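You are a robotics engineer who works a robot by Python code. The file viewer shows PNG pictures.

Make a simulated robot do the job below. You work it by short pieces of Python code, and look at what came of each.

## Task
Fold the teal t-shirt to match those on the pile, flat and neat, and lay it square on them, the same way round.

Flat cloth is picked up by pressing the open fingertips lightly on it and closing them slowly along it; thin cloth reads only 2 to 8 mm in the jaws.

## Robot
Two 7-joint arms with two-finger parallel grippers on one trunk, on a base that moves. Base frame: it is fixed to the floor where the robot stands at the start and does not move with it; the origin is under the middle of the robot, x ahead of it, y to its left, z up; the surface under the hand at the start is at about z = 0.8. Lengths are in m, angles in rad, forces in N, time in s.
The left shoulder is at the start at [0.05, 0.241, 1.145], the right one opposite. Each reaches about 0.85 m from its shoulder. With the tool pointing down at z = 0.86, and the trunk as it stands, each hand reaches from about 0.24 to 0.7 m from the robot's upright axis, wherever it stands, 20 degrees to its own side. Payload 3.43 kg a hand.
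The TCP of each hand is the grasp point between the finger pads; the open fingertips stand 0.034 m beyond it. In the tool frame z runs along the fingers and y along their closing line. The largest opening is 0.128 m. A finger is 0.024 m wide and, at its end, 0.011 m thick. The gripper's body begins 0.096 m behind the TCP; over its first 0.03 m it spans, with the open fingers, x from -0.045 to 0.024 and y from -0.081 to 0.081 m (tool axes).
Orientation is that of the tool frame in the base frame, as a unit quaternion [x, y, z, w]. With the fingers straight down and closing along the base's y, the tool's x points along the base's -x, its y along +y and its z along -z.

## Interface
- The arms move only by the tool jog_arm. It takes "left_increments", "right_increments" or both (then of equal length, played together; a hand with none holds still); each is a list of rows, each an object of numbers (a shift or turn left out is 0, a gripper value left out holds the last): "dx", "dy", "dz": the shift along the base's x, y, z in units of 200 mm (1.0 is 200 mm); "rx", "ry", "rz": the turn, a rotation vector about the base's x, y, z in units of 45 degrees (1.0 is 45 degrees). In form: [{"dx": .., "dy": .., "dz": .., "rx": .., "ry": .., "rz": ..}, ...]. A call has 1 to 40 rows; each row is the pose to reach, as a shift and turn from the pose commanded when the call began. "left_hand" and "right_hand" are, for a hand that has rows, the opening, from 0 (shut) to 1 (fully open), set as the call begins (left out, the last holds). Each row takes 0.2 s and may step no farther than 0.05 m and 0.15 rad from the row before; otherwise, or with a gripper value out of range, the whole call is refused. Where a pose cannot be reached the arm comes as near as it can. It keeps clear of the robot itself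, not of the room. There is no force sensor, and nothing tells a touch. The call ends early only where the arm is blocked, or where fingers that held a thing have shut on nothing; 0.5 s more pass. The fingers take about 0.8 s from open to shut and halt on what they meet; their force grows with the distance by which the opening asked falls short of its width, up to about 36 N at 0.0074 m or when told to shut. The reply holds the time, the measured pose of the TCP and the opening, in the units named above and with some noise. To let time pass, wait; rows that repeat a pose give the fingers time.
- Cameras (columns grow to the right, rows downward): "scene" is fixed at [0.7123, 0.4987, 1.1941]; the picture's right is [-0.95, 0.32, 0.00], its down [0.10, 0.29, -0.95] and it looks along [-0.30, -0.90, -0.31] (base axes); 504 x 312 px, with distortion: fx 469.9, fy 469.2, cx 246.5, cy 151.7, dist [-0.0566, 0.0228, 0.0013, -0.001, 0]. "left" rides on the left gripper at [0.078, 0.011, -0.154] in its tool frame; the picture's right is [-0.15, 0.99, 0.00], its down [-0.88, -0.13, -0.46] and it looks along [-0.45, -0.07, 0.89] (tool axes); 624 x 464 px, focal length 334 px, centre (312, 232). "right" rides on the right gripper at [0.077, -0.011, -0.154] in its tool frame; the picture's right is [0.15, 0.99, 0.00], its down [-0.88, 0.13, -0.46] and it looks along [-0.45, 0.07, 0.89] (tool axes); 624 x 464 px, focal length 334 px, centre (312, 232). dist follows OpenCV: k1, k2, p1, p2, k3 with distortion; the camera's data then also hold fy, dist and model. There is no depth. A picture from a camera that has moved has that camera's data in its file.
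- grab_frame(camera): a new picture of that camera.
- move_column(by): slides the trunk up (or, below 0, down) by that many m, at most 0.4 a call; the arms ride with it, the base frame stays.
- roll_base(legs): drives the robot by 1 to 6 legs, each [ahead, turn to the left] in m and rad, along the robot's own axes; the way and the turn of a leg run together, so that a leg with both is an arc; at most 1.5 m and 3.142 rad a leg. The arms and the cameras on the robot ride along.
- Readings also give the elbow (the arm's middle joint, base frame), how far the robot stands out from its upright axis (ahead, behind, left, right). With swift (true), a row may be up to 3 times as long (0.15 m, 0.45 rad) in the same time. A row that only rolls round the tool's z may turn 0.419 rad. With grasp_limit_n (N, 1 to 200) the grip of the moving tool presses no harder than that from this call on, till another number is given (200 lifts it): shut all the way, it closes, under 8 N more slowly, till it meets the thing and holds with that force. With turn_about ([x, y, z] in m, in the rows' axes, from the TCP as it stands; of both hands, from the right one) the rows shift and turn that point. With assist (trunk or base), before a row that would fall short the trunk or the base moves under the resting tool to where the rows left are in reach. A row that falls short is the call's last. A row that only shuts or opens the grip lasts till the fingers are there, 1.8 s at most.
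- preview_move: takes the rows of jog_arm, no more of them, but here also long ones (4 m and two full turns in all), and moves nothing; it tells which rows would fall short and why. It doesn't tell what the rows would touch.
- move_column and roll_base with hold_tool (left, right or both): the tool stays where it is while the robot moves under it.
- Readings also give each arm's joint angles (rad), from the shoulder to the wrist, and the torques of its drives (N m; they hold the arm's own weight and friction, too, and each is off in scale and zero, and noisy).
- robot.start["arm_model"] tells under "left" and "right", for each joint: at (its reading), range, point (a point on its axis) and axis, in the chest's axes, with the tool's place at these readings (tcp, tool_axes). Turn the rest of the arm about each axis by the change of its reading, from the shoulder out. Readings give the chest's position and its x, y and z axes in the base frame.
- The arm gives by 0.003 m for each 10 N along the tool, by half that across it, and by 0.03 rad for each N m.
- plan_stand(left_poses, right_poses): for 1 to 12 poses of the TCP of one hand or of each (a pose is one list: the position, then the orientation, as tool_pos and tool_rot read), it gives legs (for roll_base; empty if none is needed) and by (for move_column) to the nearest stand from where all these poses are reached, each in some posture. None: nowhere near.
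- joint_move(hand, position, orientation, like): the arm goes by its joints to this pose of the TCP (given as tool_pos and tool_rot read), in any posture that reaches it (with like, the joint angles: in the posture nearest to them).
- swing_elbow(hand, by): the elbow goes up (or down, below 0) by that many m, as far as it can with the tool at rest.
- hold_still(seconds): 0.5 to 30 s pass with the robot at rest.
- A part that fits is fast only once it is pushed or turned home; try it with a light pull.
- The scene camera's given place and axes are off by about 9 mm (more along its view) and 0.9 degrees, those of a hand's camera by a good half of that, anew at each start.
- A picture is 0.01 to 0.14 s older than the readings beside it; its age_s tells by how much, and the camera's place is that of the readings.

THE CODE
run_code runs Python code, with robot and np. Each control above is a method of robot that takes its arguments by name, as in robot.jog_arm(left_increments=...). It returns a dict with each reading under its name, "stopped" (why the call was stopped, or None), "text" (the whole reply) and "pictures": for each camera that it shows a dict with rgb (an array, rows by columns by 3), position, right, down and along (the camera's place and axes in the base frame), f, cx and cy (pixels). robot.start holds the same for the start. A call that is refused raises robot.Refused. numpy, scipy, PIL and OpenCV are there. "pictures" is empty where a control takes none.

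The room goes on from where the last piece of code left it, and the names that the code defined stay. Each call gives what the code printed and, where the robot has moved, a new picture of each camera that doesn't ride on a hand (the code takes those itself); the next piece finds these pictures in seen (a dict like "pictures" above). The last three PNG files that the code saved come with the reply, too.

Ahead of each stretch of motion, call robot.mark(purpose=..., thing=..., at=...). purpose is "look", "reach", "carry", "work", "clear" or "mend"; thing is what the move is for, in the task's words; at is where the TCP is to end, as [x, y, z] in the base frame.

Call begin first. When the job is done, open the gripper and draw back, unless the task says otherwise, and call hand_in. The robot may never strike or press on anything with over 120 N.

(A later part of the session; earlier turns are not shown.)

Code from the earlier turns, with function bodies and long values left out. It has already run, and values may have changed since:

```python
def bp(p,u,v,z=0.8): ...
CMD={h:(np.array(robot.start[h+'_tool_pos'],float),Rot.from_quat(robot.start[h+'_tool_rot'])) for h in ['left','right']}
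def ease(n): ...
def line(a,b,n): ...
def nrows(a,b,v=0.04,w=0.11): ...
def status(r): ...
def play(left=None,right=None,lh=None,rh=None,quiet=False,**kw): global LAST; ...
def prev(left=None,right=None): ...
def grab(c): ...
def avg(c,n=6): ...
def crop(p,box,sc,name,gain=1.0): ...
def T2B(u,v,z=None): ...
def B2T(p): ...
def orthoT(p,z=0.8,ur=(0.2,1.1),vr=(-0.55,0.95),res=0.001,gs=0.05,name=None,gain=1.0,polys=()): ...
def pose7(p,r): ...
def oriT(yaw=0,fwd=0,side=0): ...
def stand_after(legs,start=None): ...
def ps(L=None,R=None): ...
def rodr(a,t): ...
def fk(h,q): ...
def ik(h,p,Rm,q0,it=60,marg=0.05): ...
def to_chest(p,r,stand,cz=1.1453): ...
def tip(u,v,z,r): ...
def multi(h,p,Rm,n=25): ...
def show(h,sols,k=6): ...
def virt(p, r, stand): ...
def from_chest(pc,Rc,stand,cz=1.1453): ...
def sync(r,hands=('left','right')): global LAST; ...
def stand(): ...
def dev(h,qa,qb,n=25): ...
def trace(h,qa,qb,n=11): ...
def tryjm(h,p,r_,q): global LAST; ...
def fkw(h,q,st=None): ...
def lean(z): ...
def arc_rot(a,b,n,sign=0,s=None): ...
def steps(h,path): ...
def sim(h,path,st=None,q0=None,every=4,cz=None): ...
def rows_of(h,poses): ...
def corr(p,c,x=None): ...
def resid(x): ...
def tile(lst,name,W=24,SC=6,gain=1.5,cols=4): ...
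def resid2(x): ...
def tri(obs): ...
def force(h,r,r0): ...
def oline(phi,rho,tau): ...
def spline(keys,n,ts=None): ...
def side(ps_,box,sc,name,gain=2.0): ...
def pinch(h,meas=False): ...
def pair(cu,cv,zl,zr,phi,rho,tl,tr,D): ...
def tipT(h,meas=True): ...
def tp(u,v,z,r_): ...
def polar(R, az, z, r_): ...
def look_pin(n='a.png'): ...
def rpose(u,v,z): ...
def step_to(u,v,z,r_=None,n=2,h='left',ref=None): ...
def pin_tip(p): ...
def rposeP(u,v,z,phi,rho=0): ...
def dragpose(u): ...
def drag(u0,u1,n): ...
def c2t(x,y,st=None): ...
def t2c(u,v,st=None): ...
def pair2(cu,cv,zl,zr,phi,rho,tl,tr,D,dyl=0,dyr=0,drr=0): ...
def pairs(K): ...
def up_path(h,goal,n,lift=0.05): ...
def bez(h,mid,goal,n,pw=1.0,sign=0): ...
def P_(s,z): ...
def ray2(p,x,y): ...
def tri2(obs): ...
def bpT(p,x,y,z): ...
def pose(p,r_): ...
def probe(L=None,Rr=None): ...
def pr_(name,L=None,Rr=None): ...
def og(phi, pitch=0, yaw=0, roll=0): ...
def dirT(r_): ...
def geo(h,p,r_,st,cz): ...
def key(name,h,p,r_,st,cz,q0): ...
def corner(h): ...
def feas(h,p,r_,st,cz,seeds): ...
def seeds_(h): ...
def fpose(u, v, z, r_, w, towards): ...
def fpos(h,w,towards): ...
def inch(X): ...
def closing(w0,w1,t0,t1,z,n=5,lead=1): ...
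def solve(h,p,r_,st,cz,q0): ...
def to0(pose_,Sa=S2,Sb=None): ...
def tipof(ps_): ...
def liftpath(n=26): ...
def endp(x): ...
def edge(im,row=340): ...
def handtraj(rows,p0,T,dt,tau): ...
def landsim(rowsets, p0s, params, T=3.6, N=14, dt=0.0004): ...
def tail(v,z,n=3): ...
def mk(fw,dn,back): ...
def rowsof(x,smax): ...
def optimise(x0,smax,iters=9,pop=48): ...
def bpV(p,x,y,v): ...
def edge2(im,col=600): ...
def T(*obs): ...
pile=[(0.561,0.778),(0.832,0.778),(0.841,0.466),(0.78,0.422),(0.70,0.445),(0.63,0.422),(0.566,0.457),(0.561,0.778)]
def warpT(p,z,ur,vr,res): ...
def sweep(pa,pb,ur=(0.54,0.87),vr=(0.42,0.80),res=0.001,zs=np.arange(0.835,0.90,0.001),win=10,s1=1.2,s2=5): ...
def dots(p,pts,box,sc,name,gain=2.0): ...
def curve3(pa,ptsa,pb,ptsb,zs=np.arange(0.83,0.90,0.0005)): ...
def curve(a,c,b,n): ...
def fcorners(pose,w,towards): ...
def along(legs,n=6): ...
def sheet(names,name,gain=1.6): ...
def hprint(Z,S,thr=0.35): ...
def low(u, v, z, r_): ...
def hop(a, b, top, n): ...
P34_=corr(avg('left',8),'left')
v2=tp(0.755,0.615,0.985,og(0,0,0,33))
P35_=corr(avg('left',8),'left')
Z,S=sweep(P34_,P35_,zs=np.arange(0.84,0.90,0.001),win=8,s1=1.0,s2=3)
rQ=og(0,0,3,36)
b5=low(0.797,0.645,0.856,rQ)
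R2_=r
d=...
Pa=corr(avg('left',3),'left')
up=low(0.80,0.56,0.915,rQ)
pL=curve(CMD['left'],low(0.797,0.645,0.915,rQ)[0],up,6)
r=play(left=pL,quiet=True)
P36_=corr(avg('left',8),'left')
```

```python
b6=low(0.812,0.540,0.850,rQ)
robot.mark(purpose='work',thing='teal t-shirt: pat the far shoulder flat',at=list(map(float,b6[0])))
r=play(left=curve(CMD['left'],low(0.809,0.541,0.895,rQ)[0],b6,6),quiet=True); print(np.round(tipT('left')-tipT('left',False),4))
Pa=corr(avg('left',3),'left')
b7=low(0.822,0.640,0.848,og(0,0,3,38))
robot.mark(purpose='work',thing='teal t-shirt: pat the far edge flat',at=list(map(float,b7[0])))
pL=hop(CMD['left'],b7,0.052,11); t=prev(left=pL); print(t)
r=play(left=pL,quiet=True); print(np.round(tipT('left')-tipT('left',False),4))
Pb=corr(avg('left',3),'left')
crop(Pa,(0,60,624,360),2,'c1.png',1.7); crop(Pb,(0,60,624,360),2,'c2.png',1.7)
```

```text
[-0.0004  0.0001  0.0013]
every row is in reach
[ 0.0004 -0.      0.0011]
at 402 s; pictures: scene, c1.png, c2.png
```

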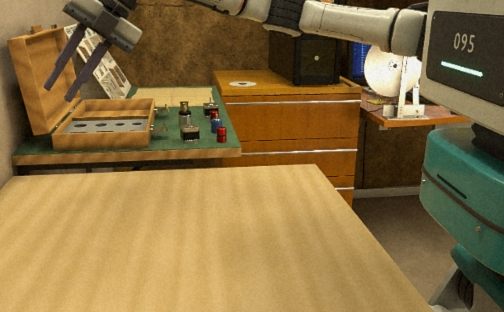

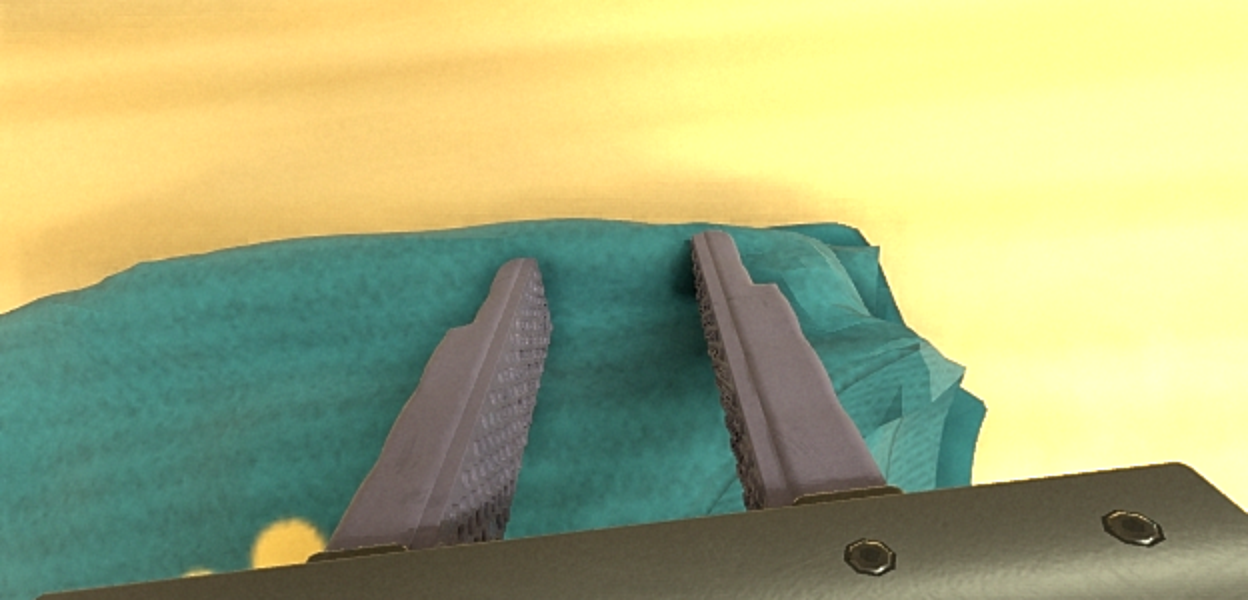

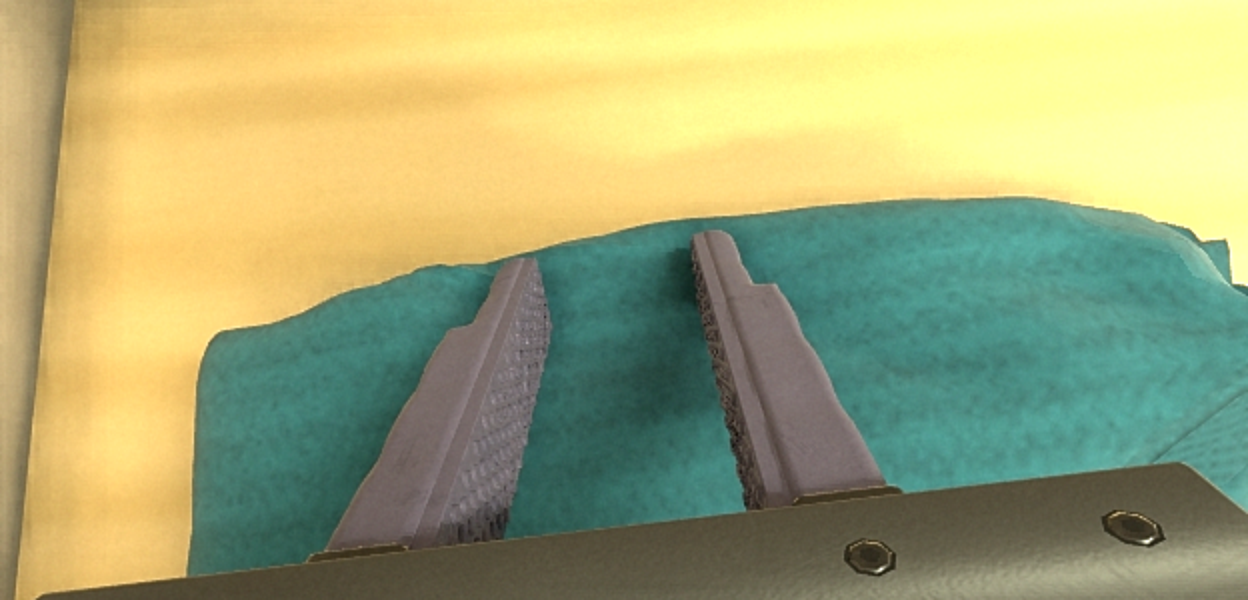

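```python
robot.mark(purpose='reach',thing='near shoulder of the teal t-shirt',at=list(map(float,tip(0.60,0.48,0.90,og(0,0,0,20)))))
v2b=tp(0.755,0.615,0.985,og(0,0,0,33))
r=play(left=curve(CMD['left'],low(0.815,0.64,0.95,og(0,0,3,38))[0],v2b,7),lh=0.11/0.128,quiet=True)
P37_=corr(avg('left',8),'left')
v3=tp(0.655,0.56,1.0,og(0,0,0,27))
r=play(left=line(CMD['left'],v3,5),quiet=True)
P38_=corr(avg('left',8),'left')
crop(P37_,(0,0,624,400),2,'c1.png',1.7); crop(P38_,(0,0,624,400),2,'c2.png',1.7)
orthoT(P38_,z=0.86,ur=(0.5,0.92),vr=(0.38,0.84),res=0.0005,gs=0.05,name='o2.png',gain=1.6,polys=[pile])
Z,S=sweep(P37_,P38_,zs=np.arange(0.84,0.90,0.001),win=8,s1=1.0,s2=3); hprint(Z,S,0.3)
```

```text
0.78 0.76 0.74 0.72 0.70 0.68 0.66 0.64 0.62 0.60 0.58 0.56 0.54 0.52 0.50 0.48 0.46 0.44
0.84    18   22   27   30   30   25   22   22   22   25   26   27   26   26   20   10    6   42
0.82    22   25   30   33   35   30   27   28   27   29   30   31   30   28   29   24    6    6
0.80    22   29   34   34   34   33   32   33   32   31   33   31   31   32   34   35   35   19
0.78    23   30    .    .   34   35   37   38   36   35   35   35   35    .   36   35   35   15
0.76     .    .    .    .   33   35   37   39   34   33   32   31   28    .    .    .   12    .
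0.74     .    .    .   30   31   32   35   38   34   30   27   25   23   22    .    .    .    .
0.72     .    .   23   26   27   28   32   35   35   27   25   22   21   21    .    .    .    .
0.70     .   20   24   23   24   26   34   35   32   28   26   23   22   22    .    .    .    .
0.68     .   29   25   23   25    .   24   35   33   24   24   26   25   24   23    .    .    .
0.66     .    .   40   46    .    .    .    .    .    .   16   17    .    .    .    .    .   65
0.64     .    .    .    .    .    .    .    .    .    .    .    .    .    .    .    .    .    .
0.62     .    .    .    .    .    .    .    .    .    .    .    .    .    .    .    .    .    .
0.60     .    .    .    .    .    .    .   27   33   38   45   53    .    .    .   29    .    .
0.58     .    .   65    .    .    .    .    .    .    .    .    6    .    .    .    .    .    .
0.56    47   56    .   29   37   41   48   52   52   57   64   65   65    .    .    .    .    .
at 405 s; pictures: scene, c1.png, c2.png, o2.png
```

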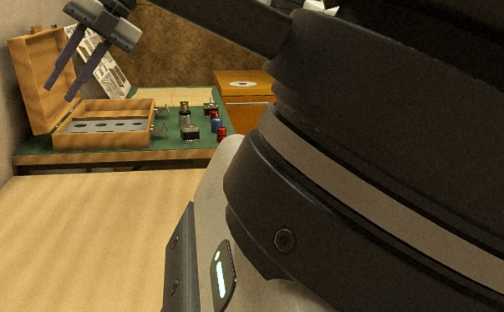

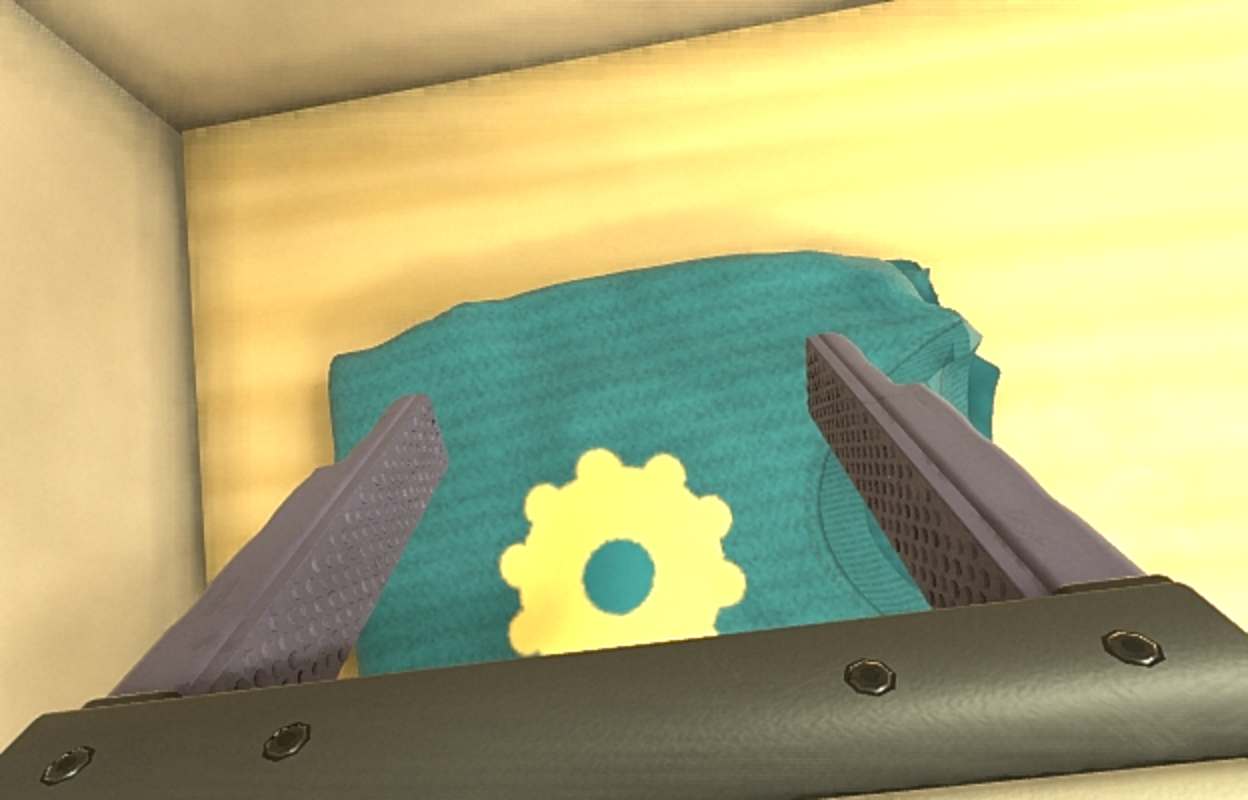

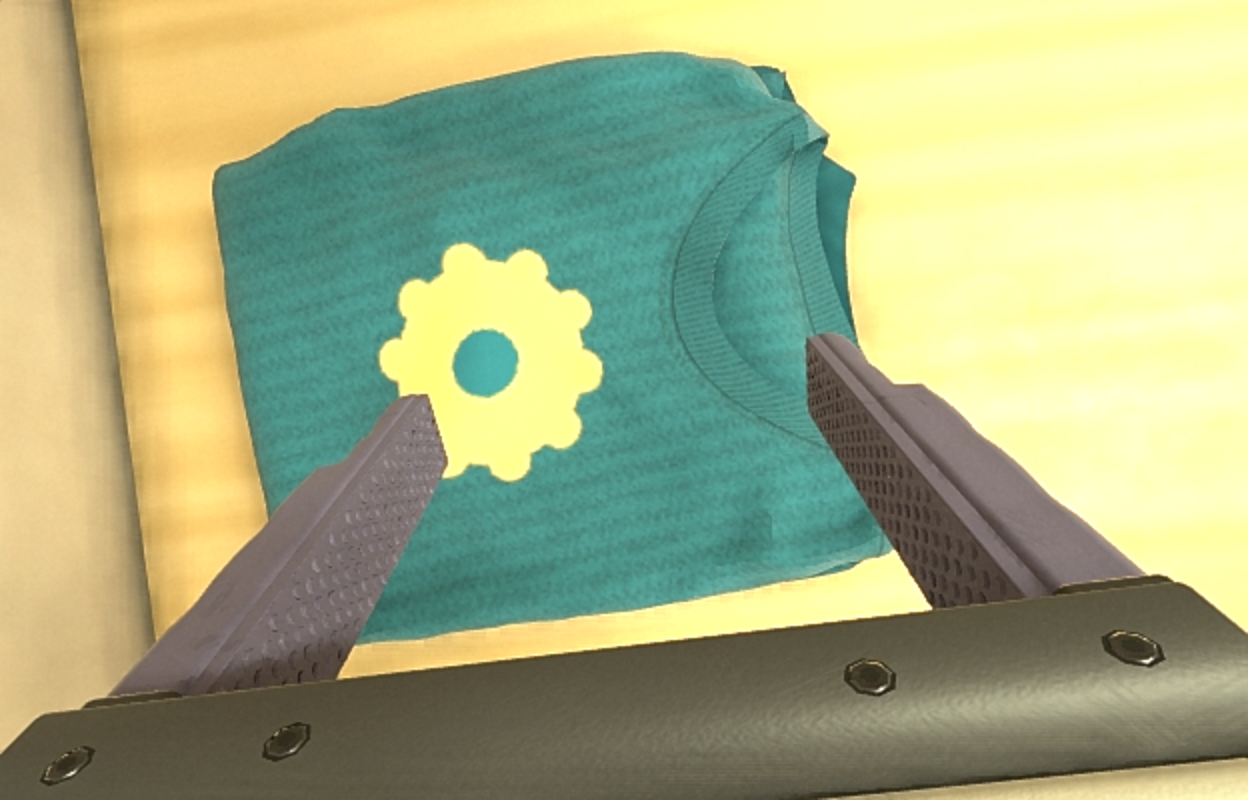

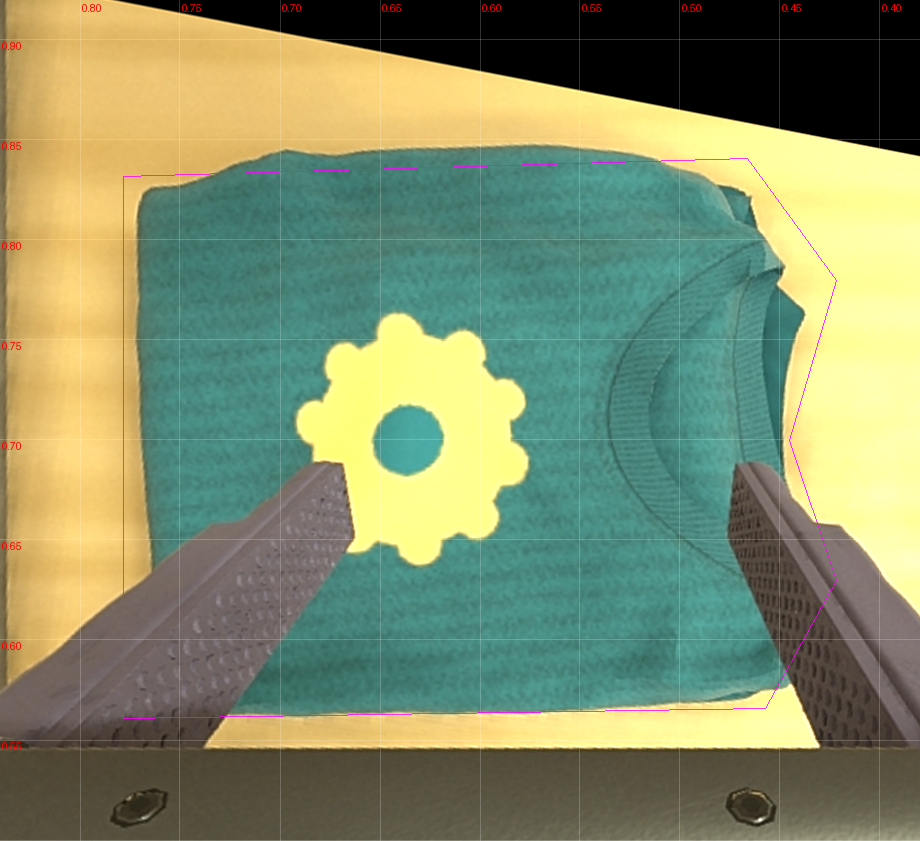

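```python
Z,S=sweep(P34_,P38_,zs=np.arange(0.84,0.90,0.001),win=8,s1=1.0,s2=3); hprint(Z,S,0.3)
# table height as a check on this stereo pair
Z2,S2=sweep(P37_,P38_,ur=(0.86,0.92),vr=(0.62,0.80),zs=np.arange(0.78,0.82,0.001),win=14,s1=2,s2=8); print(np.median(Z2[S2>0.3]) if (S2>0.3).any() else None)
```

```text
0.78 0.76 0.74 0.72 0.70 0.68 0.66 0.64 0.62 0.60 0.58 0.56 0.54 0.52 0.50 0.48 0.46 0.44
0.84    15   18    .    .    .    .   29    .    .    .    .    .    .    .    .    .    .    .
0.82    22   22   16   12   32   55   58    .    .    .    .    .    .    .    .    .    .    .
0.80    23   22   34   33   31   59    .    .    .   43   27   12   14    .    .    .    .    .
0.78    15   15   32   31   14   17   19   39   41   43    5    5    5    .    .    .    .    .
0.76    13   13   30   30   31   31   35   36   32   23    .    .    5    .    .    .   13    .
0.74    13   11   29   29   28   30   32   38   28   26   20    .    5    .   51    .   13    .
0.72    13   10   25   25   26   29   32   29   28   25   23   22   23   24    .    .    .    .
0.70    10    7   21   20   21   23   33   33   31   30   28   24   22   22    .    5    .    5
0.68     7    7   23   20   22    .    .   30   35   27   28   28   24   23   18    .    .   11
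0.66     6    6   26   23    .    .    .   37   30   27   26   29   31   26    .   47   46    .
0.64     5    .    .    .    .    .    .   31   30   28   26   26   30   33   30   27    .    .
0.62     .    .    .    .    .   25    .    .   27   26   25   24   26   29   33   32    .    .
0.60     .    .    .    .   22   24    .    .    .   26   25   24   25   29   35   32    .    .
0.58     .    .    .    .   28   29    .    .    .   28   28   27   28   31   36   21   13    .
0.56     .    .    8   15   16   17    .    .    .   20   13   23   17   20    5    5    5   25
0.8190000000000001
at 405 s; pictures: none, as the robot has not moved
```

```python
spots=[(0.783,0.495,0.850,og(0,0,0,32),'far shoulder'),(0.755,0.645,0.850,og(0,0,3,32),'middle'),(0.690,0.638,0.850,og(0,0,3,28),'middle'),(0.598,0.490,0.850,og(0,0,0,18),'near shoulder')]
for i,(u,v,z,rr,nm) in enumerate(spots):
    b=low(u,v,z,rr)
    robot.mark(purpose='work',thing='teal t-shirt: pat the %s flat'%nm,at=list(map(float,b[0])))
    if i==0: pL=curve(CMD['left'],low(u,v,0.96,rr)[0],b,9)
    else: pL=hop(CMD['left'],b,0.05,11 if np.linalg.norm(b[0]-CMD['left'][0])>0.1 else 9)
    assert steps('left',pL)[0]<0.05 and steps('left',pL)[1]<0.15
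    t=prev(left=pL)
    if not t.startswith('every'): print(t); break
    r=play(left=pL,lh=0.025/0.128 if i==0 else None,quiet=True); d=tipT('left')-tipT('left',False); print(nm,np.round(d,4))
    if r['stopped'] or d[2]>0.007: break
Pa=corr(avg('left',3),'left'); crop(Pa,(0,0,624,400),2,'c1.png',1.7)
```

```text
far shoulder [-0.0001 -0.0001  0.0009]
middle [-0.0003 -0.0001  0.0007]
middle [ 0.     -0.0002  0.0007]
near shoulder [-0.0004  0.0001  0.0007]
at 415 s; pictures: scene, c1.png
```

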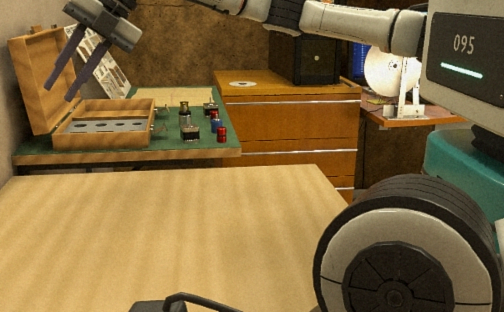

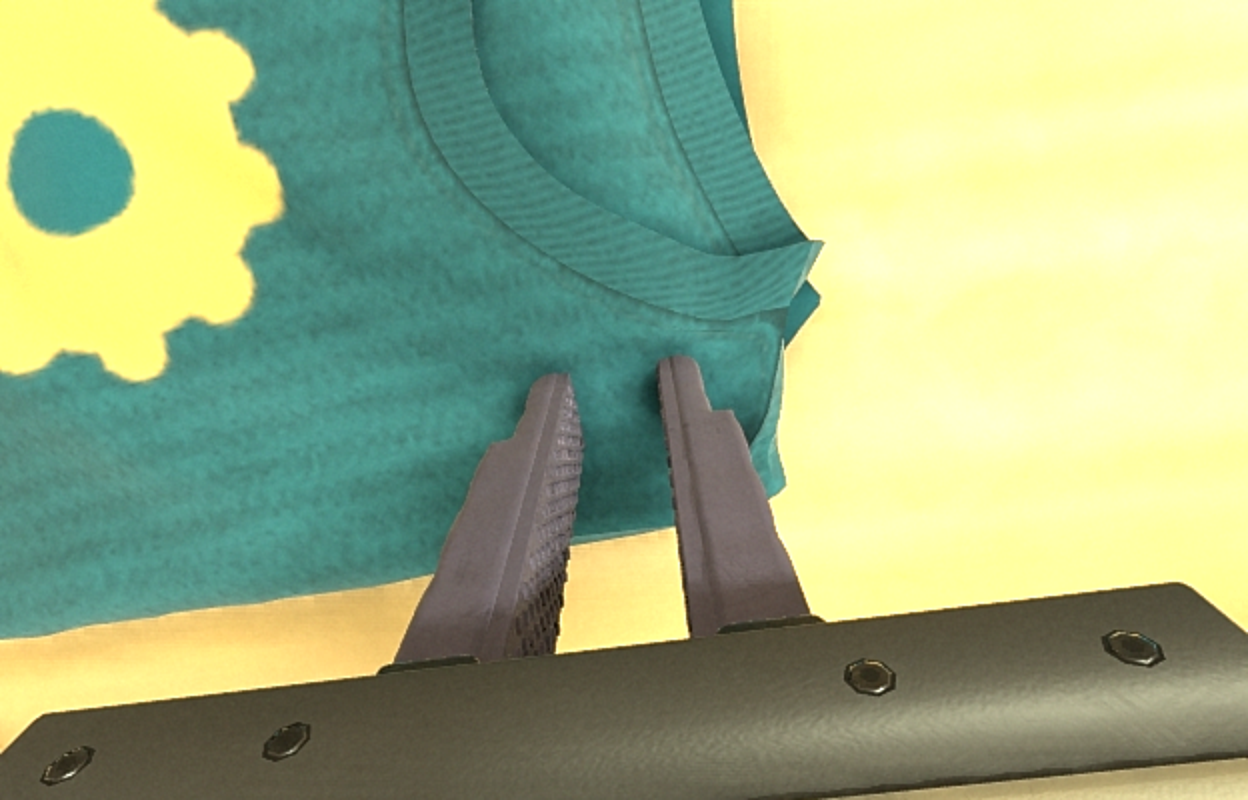

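```python
w1=tp(0.635,0.545,1.02,og(0,0,5,27)); w2=tp(0.50,0.50,1.02,og(0,0,12,45))
robot.mark(purpose='clear',thing='teal t-shirt',at=list(map(float,w2[0])))
pL=curve(CMD['left'],low(0.598,0.49,0.96,og(0,0,0,18))[0],w1,7); print(steps('left',pL))
p2=line(w1,w2,6); q=sim('left',pL); sim('left',p2,q0=q); print(prev(left=pL+p2))
r=play(left=pL[:2],quiet=True) if False else None
r=play(left=pL,lh=1.0,quiet=True)
F1=corr(avg('left',8),'left')
crop(F1,(0,0,624,400),2,'c1.png',1.7)
orthoT(F1,z=0.86,ur=(0.5,0.92),vr=(0.38,0.84),res=0.0005,gs=0.05,name='o2.png',gain=1.6,polys=[pile])
```

```text
(np.float64(0.032), 0.032)
l 0 [ 1.63  1.41 -1.66  1.93 -1.76  1.26  0.62] e 0.000 elb [0.12 0.54 0.  ] wr [ 0.39  0.41 -0.01]
l 4 [ 1.81  1.44 -1.52  1.88 -1.68  1.47  0.56] e 0.000 elb [0.11 0.55 0.02] wr [0.38 0.44 0.1 ]
l 6 [ 1.85  1.44 -1.48  1.81 -1.68  1.5   0.5 ] e 0.000 elb [0.11 0.55 0.02] wr [0.38 0.46 0.12]
l 0 [ 1.85  1.5  -1.48  1.92 -1.7   1.49  0.56] e 0.000 elb [0.09 0.55 0.01] wr [0.35 0.45 0.12]
l 4 [ 1.9   1.88 -1.44  2.46 -1.81  1.42  0.81] e 0.015 elb [-0.02  0.54 -0.02] wr [0.22 0.39 0.09]
l 5 [ 1.92  1.91 -1.42  2.46 -1.77  1.43  0.78] e 0.034 elb [-0.03  0.54 -0.03] wr [0.21 0.4  0.09]
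left hand would fall short: row 12, 13 (row 12: joint 4 at its end (1 is at the shoulder); short by 0.004 m and 0.017 rad; the last pose is in reach with the trunk moved by -0.1 m; with assist the robot looks for a place from which the rows are in reach)
at 417 s; pictures: scene, c1.png, o2.png
```

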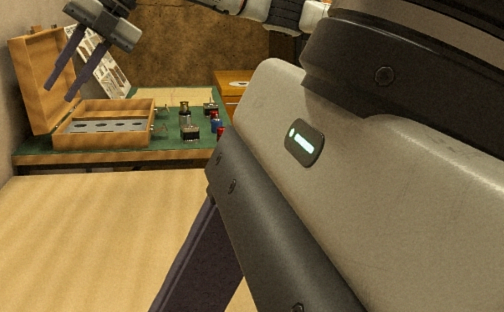

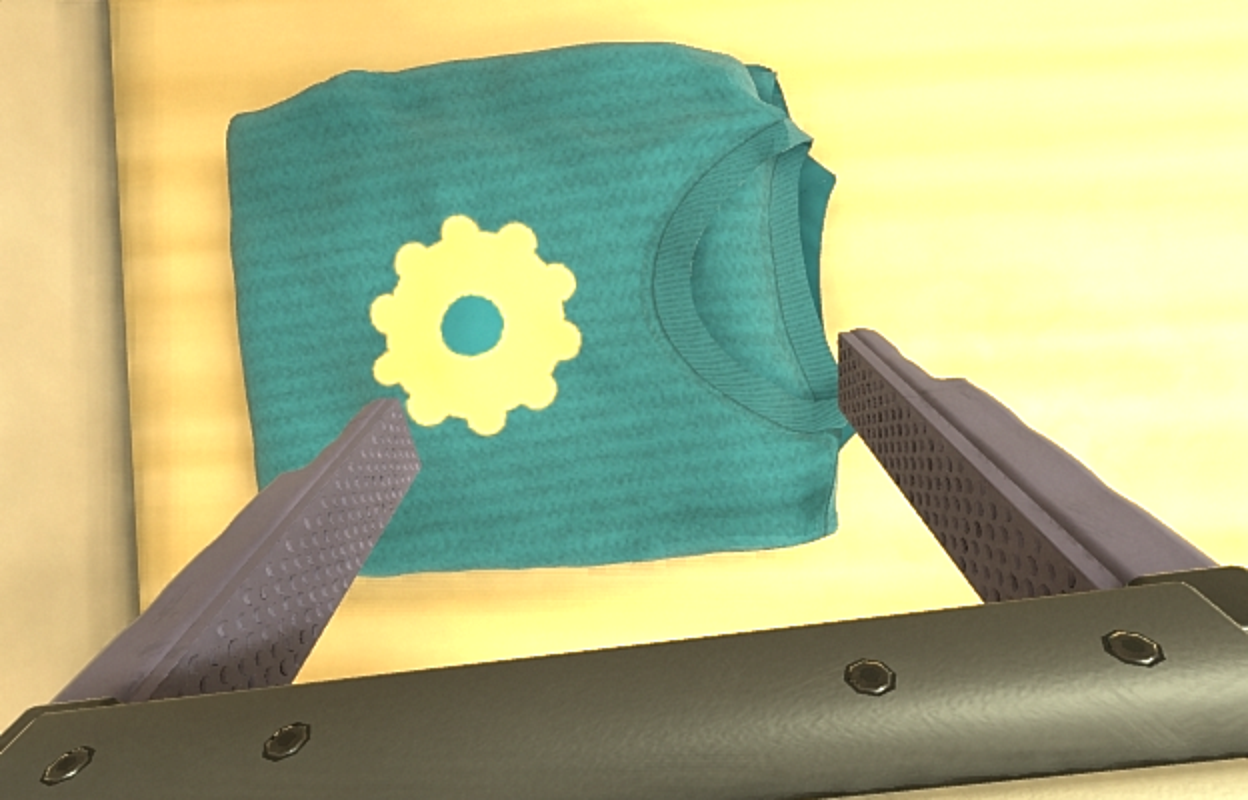

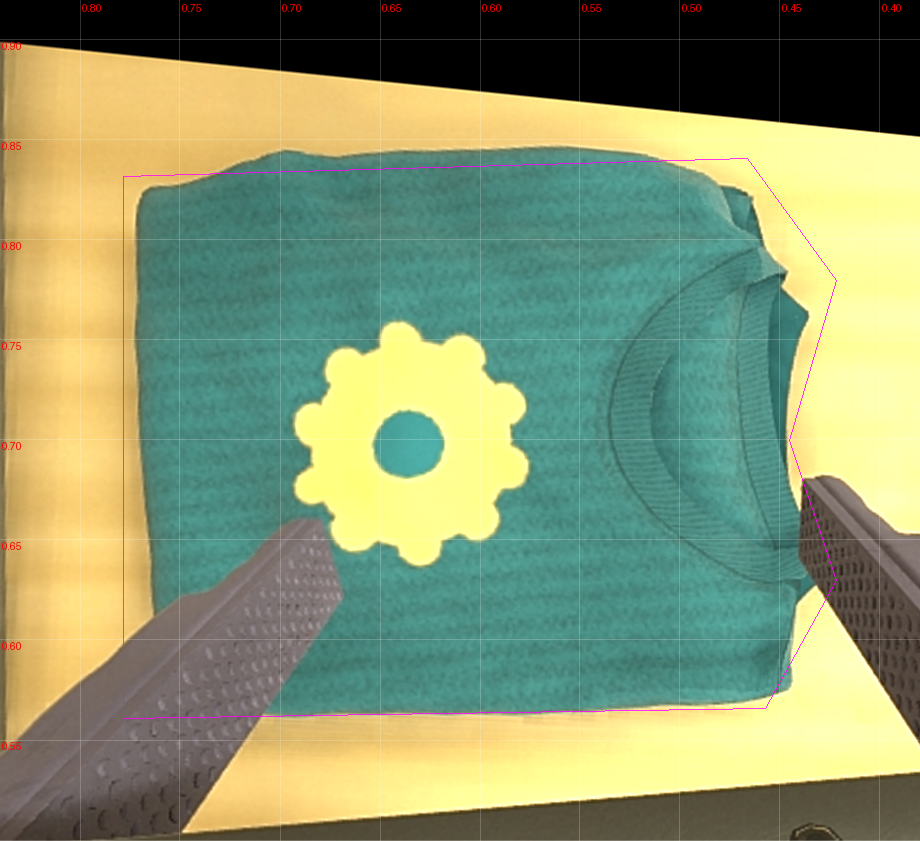

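```python
w2=tp(0.545,0.44,1.05,og(0,0,22,30))
rr=CMD['right'][1]; b=tipT('right',False); w2r=tp(b[0]-0.13,b[1]+0.01,b[2]+0.01,rr)
pL=line(CMD['left'],w2,6); pR=line(CMD['right'],w2r,6)
t=prev(left=pL,right=pR); print(t,steps('left',pL),steps('right',pR))
if t.startswith('every'):
    robot.mark(purpose='clear',thing='teal t-shirt',at=list(map(float,w2[0])))
    r=play(left=pL,right=pR,lh=1.0,rh=1.0)
    F2=corr(avg('left',8),'left')
    crop(F2,(0,0,624,400),2,'c1.png',1.7)
    orthoT(F2,z=0.86,ur=(0.5,0.92),vr=(0.38,0.84),res=0.0005,gs=0.05,name='o2.png',gain=1.6,polys=[pile])
    Z,S=sweep(F1,F2,zs=np.arange(0.84,0.90,0.001),win=8,s1=1.0,s2=3); hprint(Z,S,0.35)
```

```text
every row is in reach (np.float64(0.03), 0.061) (np.float64(0.027), 0.0)
t 418.6 stopped None
left [0.6023 0.325  1.08  ] err [0.     0.0003 0.0006] rot err 0.004 w 0.128 q [1.927, 1.34, -1.374, 2.293, -1.672, 1.819, 1.312]
right [ 0.6275 -0.3389  1.0774] err [-0.0007 -0.0002  0.0001] rot err 0.006 w 0.1277 q [1.714, 1.033, -1.354, 1.709, -1.663, 1.299, 1.932]
      0.78 0.76 0.74 0.72 0.70 0.68 0.66 0.64 0.62 0.60 0.58 0.56 0.54 0.52 0.50 0.48 0.46 0.44
0.84     .    .    .    .    .    .    .    .    .    .    .    .    .    .    .    .    .    .
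0.82     .    .    .    .    .    .    .    .    .    .    .    .    .    .    .    .    6    .
0.80     .    .    .    .    .    .    .    .    .    .    .    .    .    .   31   30    .   63
0.78     .    .    .    .    .    .    .    .    .    .   32   33   33   30   28   28    .    6
0.76     .    .   24   27   30   28   29   32   29   29   29   29   29   26   26   20    9    .
0.74    19   25   27   29   29   27   28   30   29   28   24   22   21   24   25   17    9    .
0.72    20   24   24   24   26   26   29   31   29   26   24   21   20   21   23   18   11    .
0.70    19   23   22   21   22   24   30   31   27   26   24   21   21   21   21   19   10    .
0.68    19   24   24   23   25   25   31   31   27   22   23   25   25   25   22   20   10    .
0.66    21   25   27   24   26   32   34   30   29   25   24   24   27   29   25   22   12    .
0.64    20   25   28   26    .    .   34   30   29   27   25   24   26   29   30   26   19   18
0.62    17   22    .    .    .    .   27   29   28   26   24   22   24   26   29   28   26    .
0.60     .    .    .    .    .    .   25   26   27   26   24   23   24   25   27   27   28    5
0.58     .    .    .    .    .   30   29   29   28   28   28   27   28   31   65    .    .   21
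0.56     .    .    .    .    .   51   56   60   65    .    .    .    .    5    5    .    .    .
at 419 s; pictures: scene, c1.png, o2.png
```

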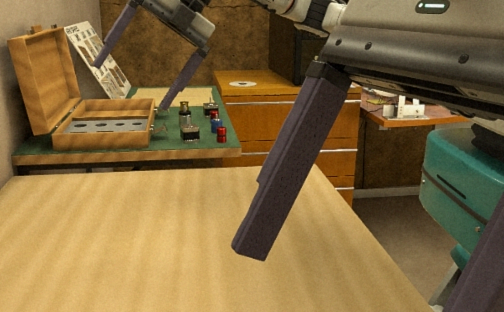

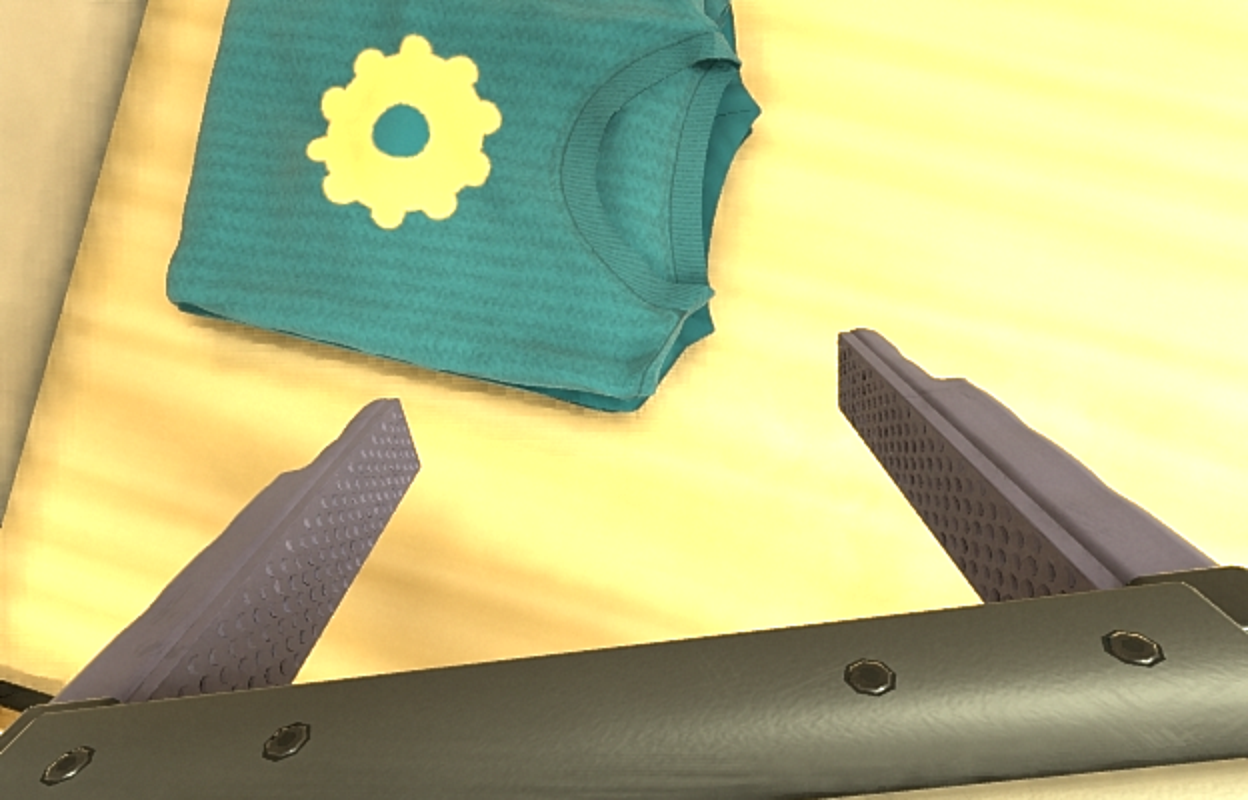

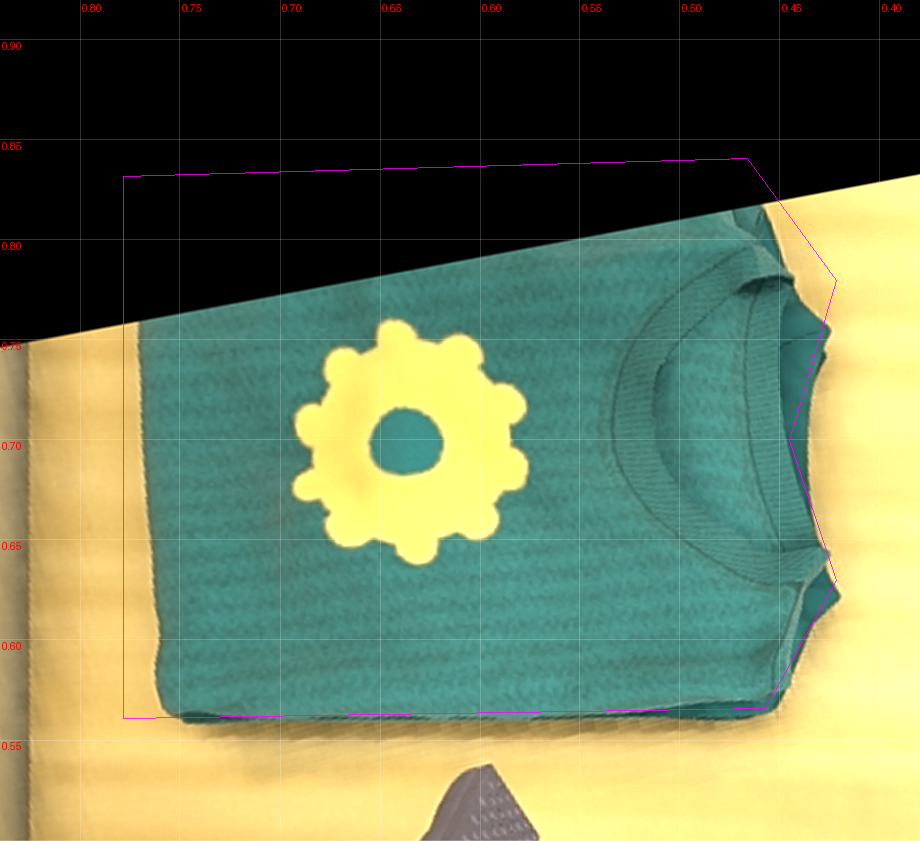

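Request:
hand_in()

```text
Handed in.
```

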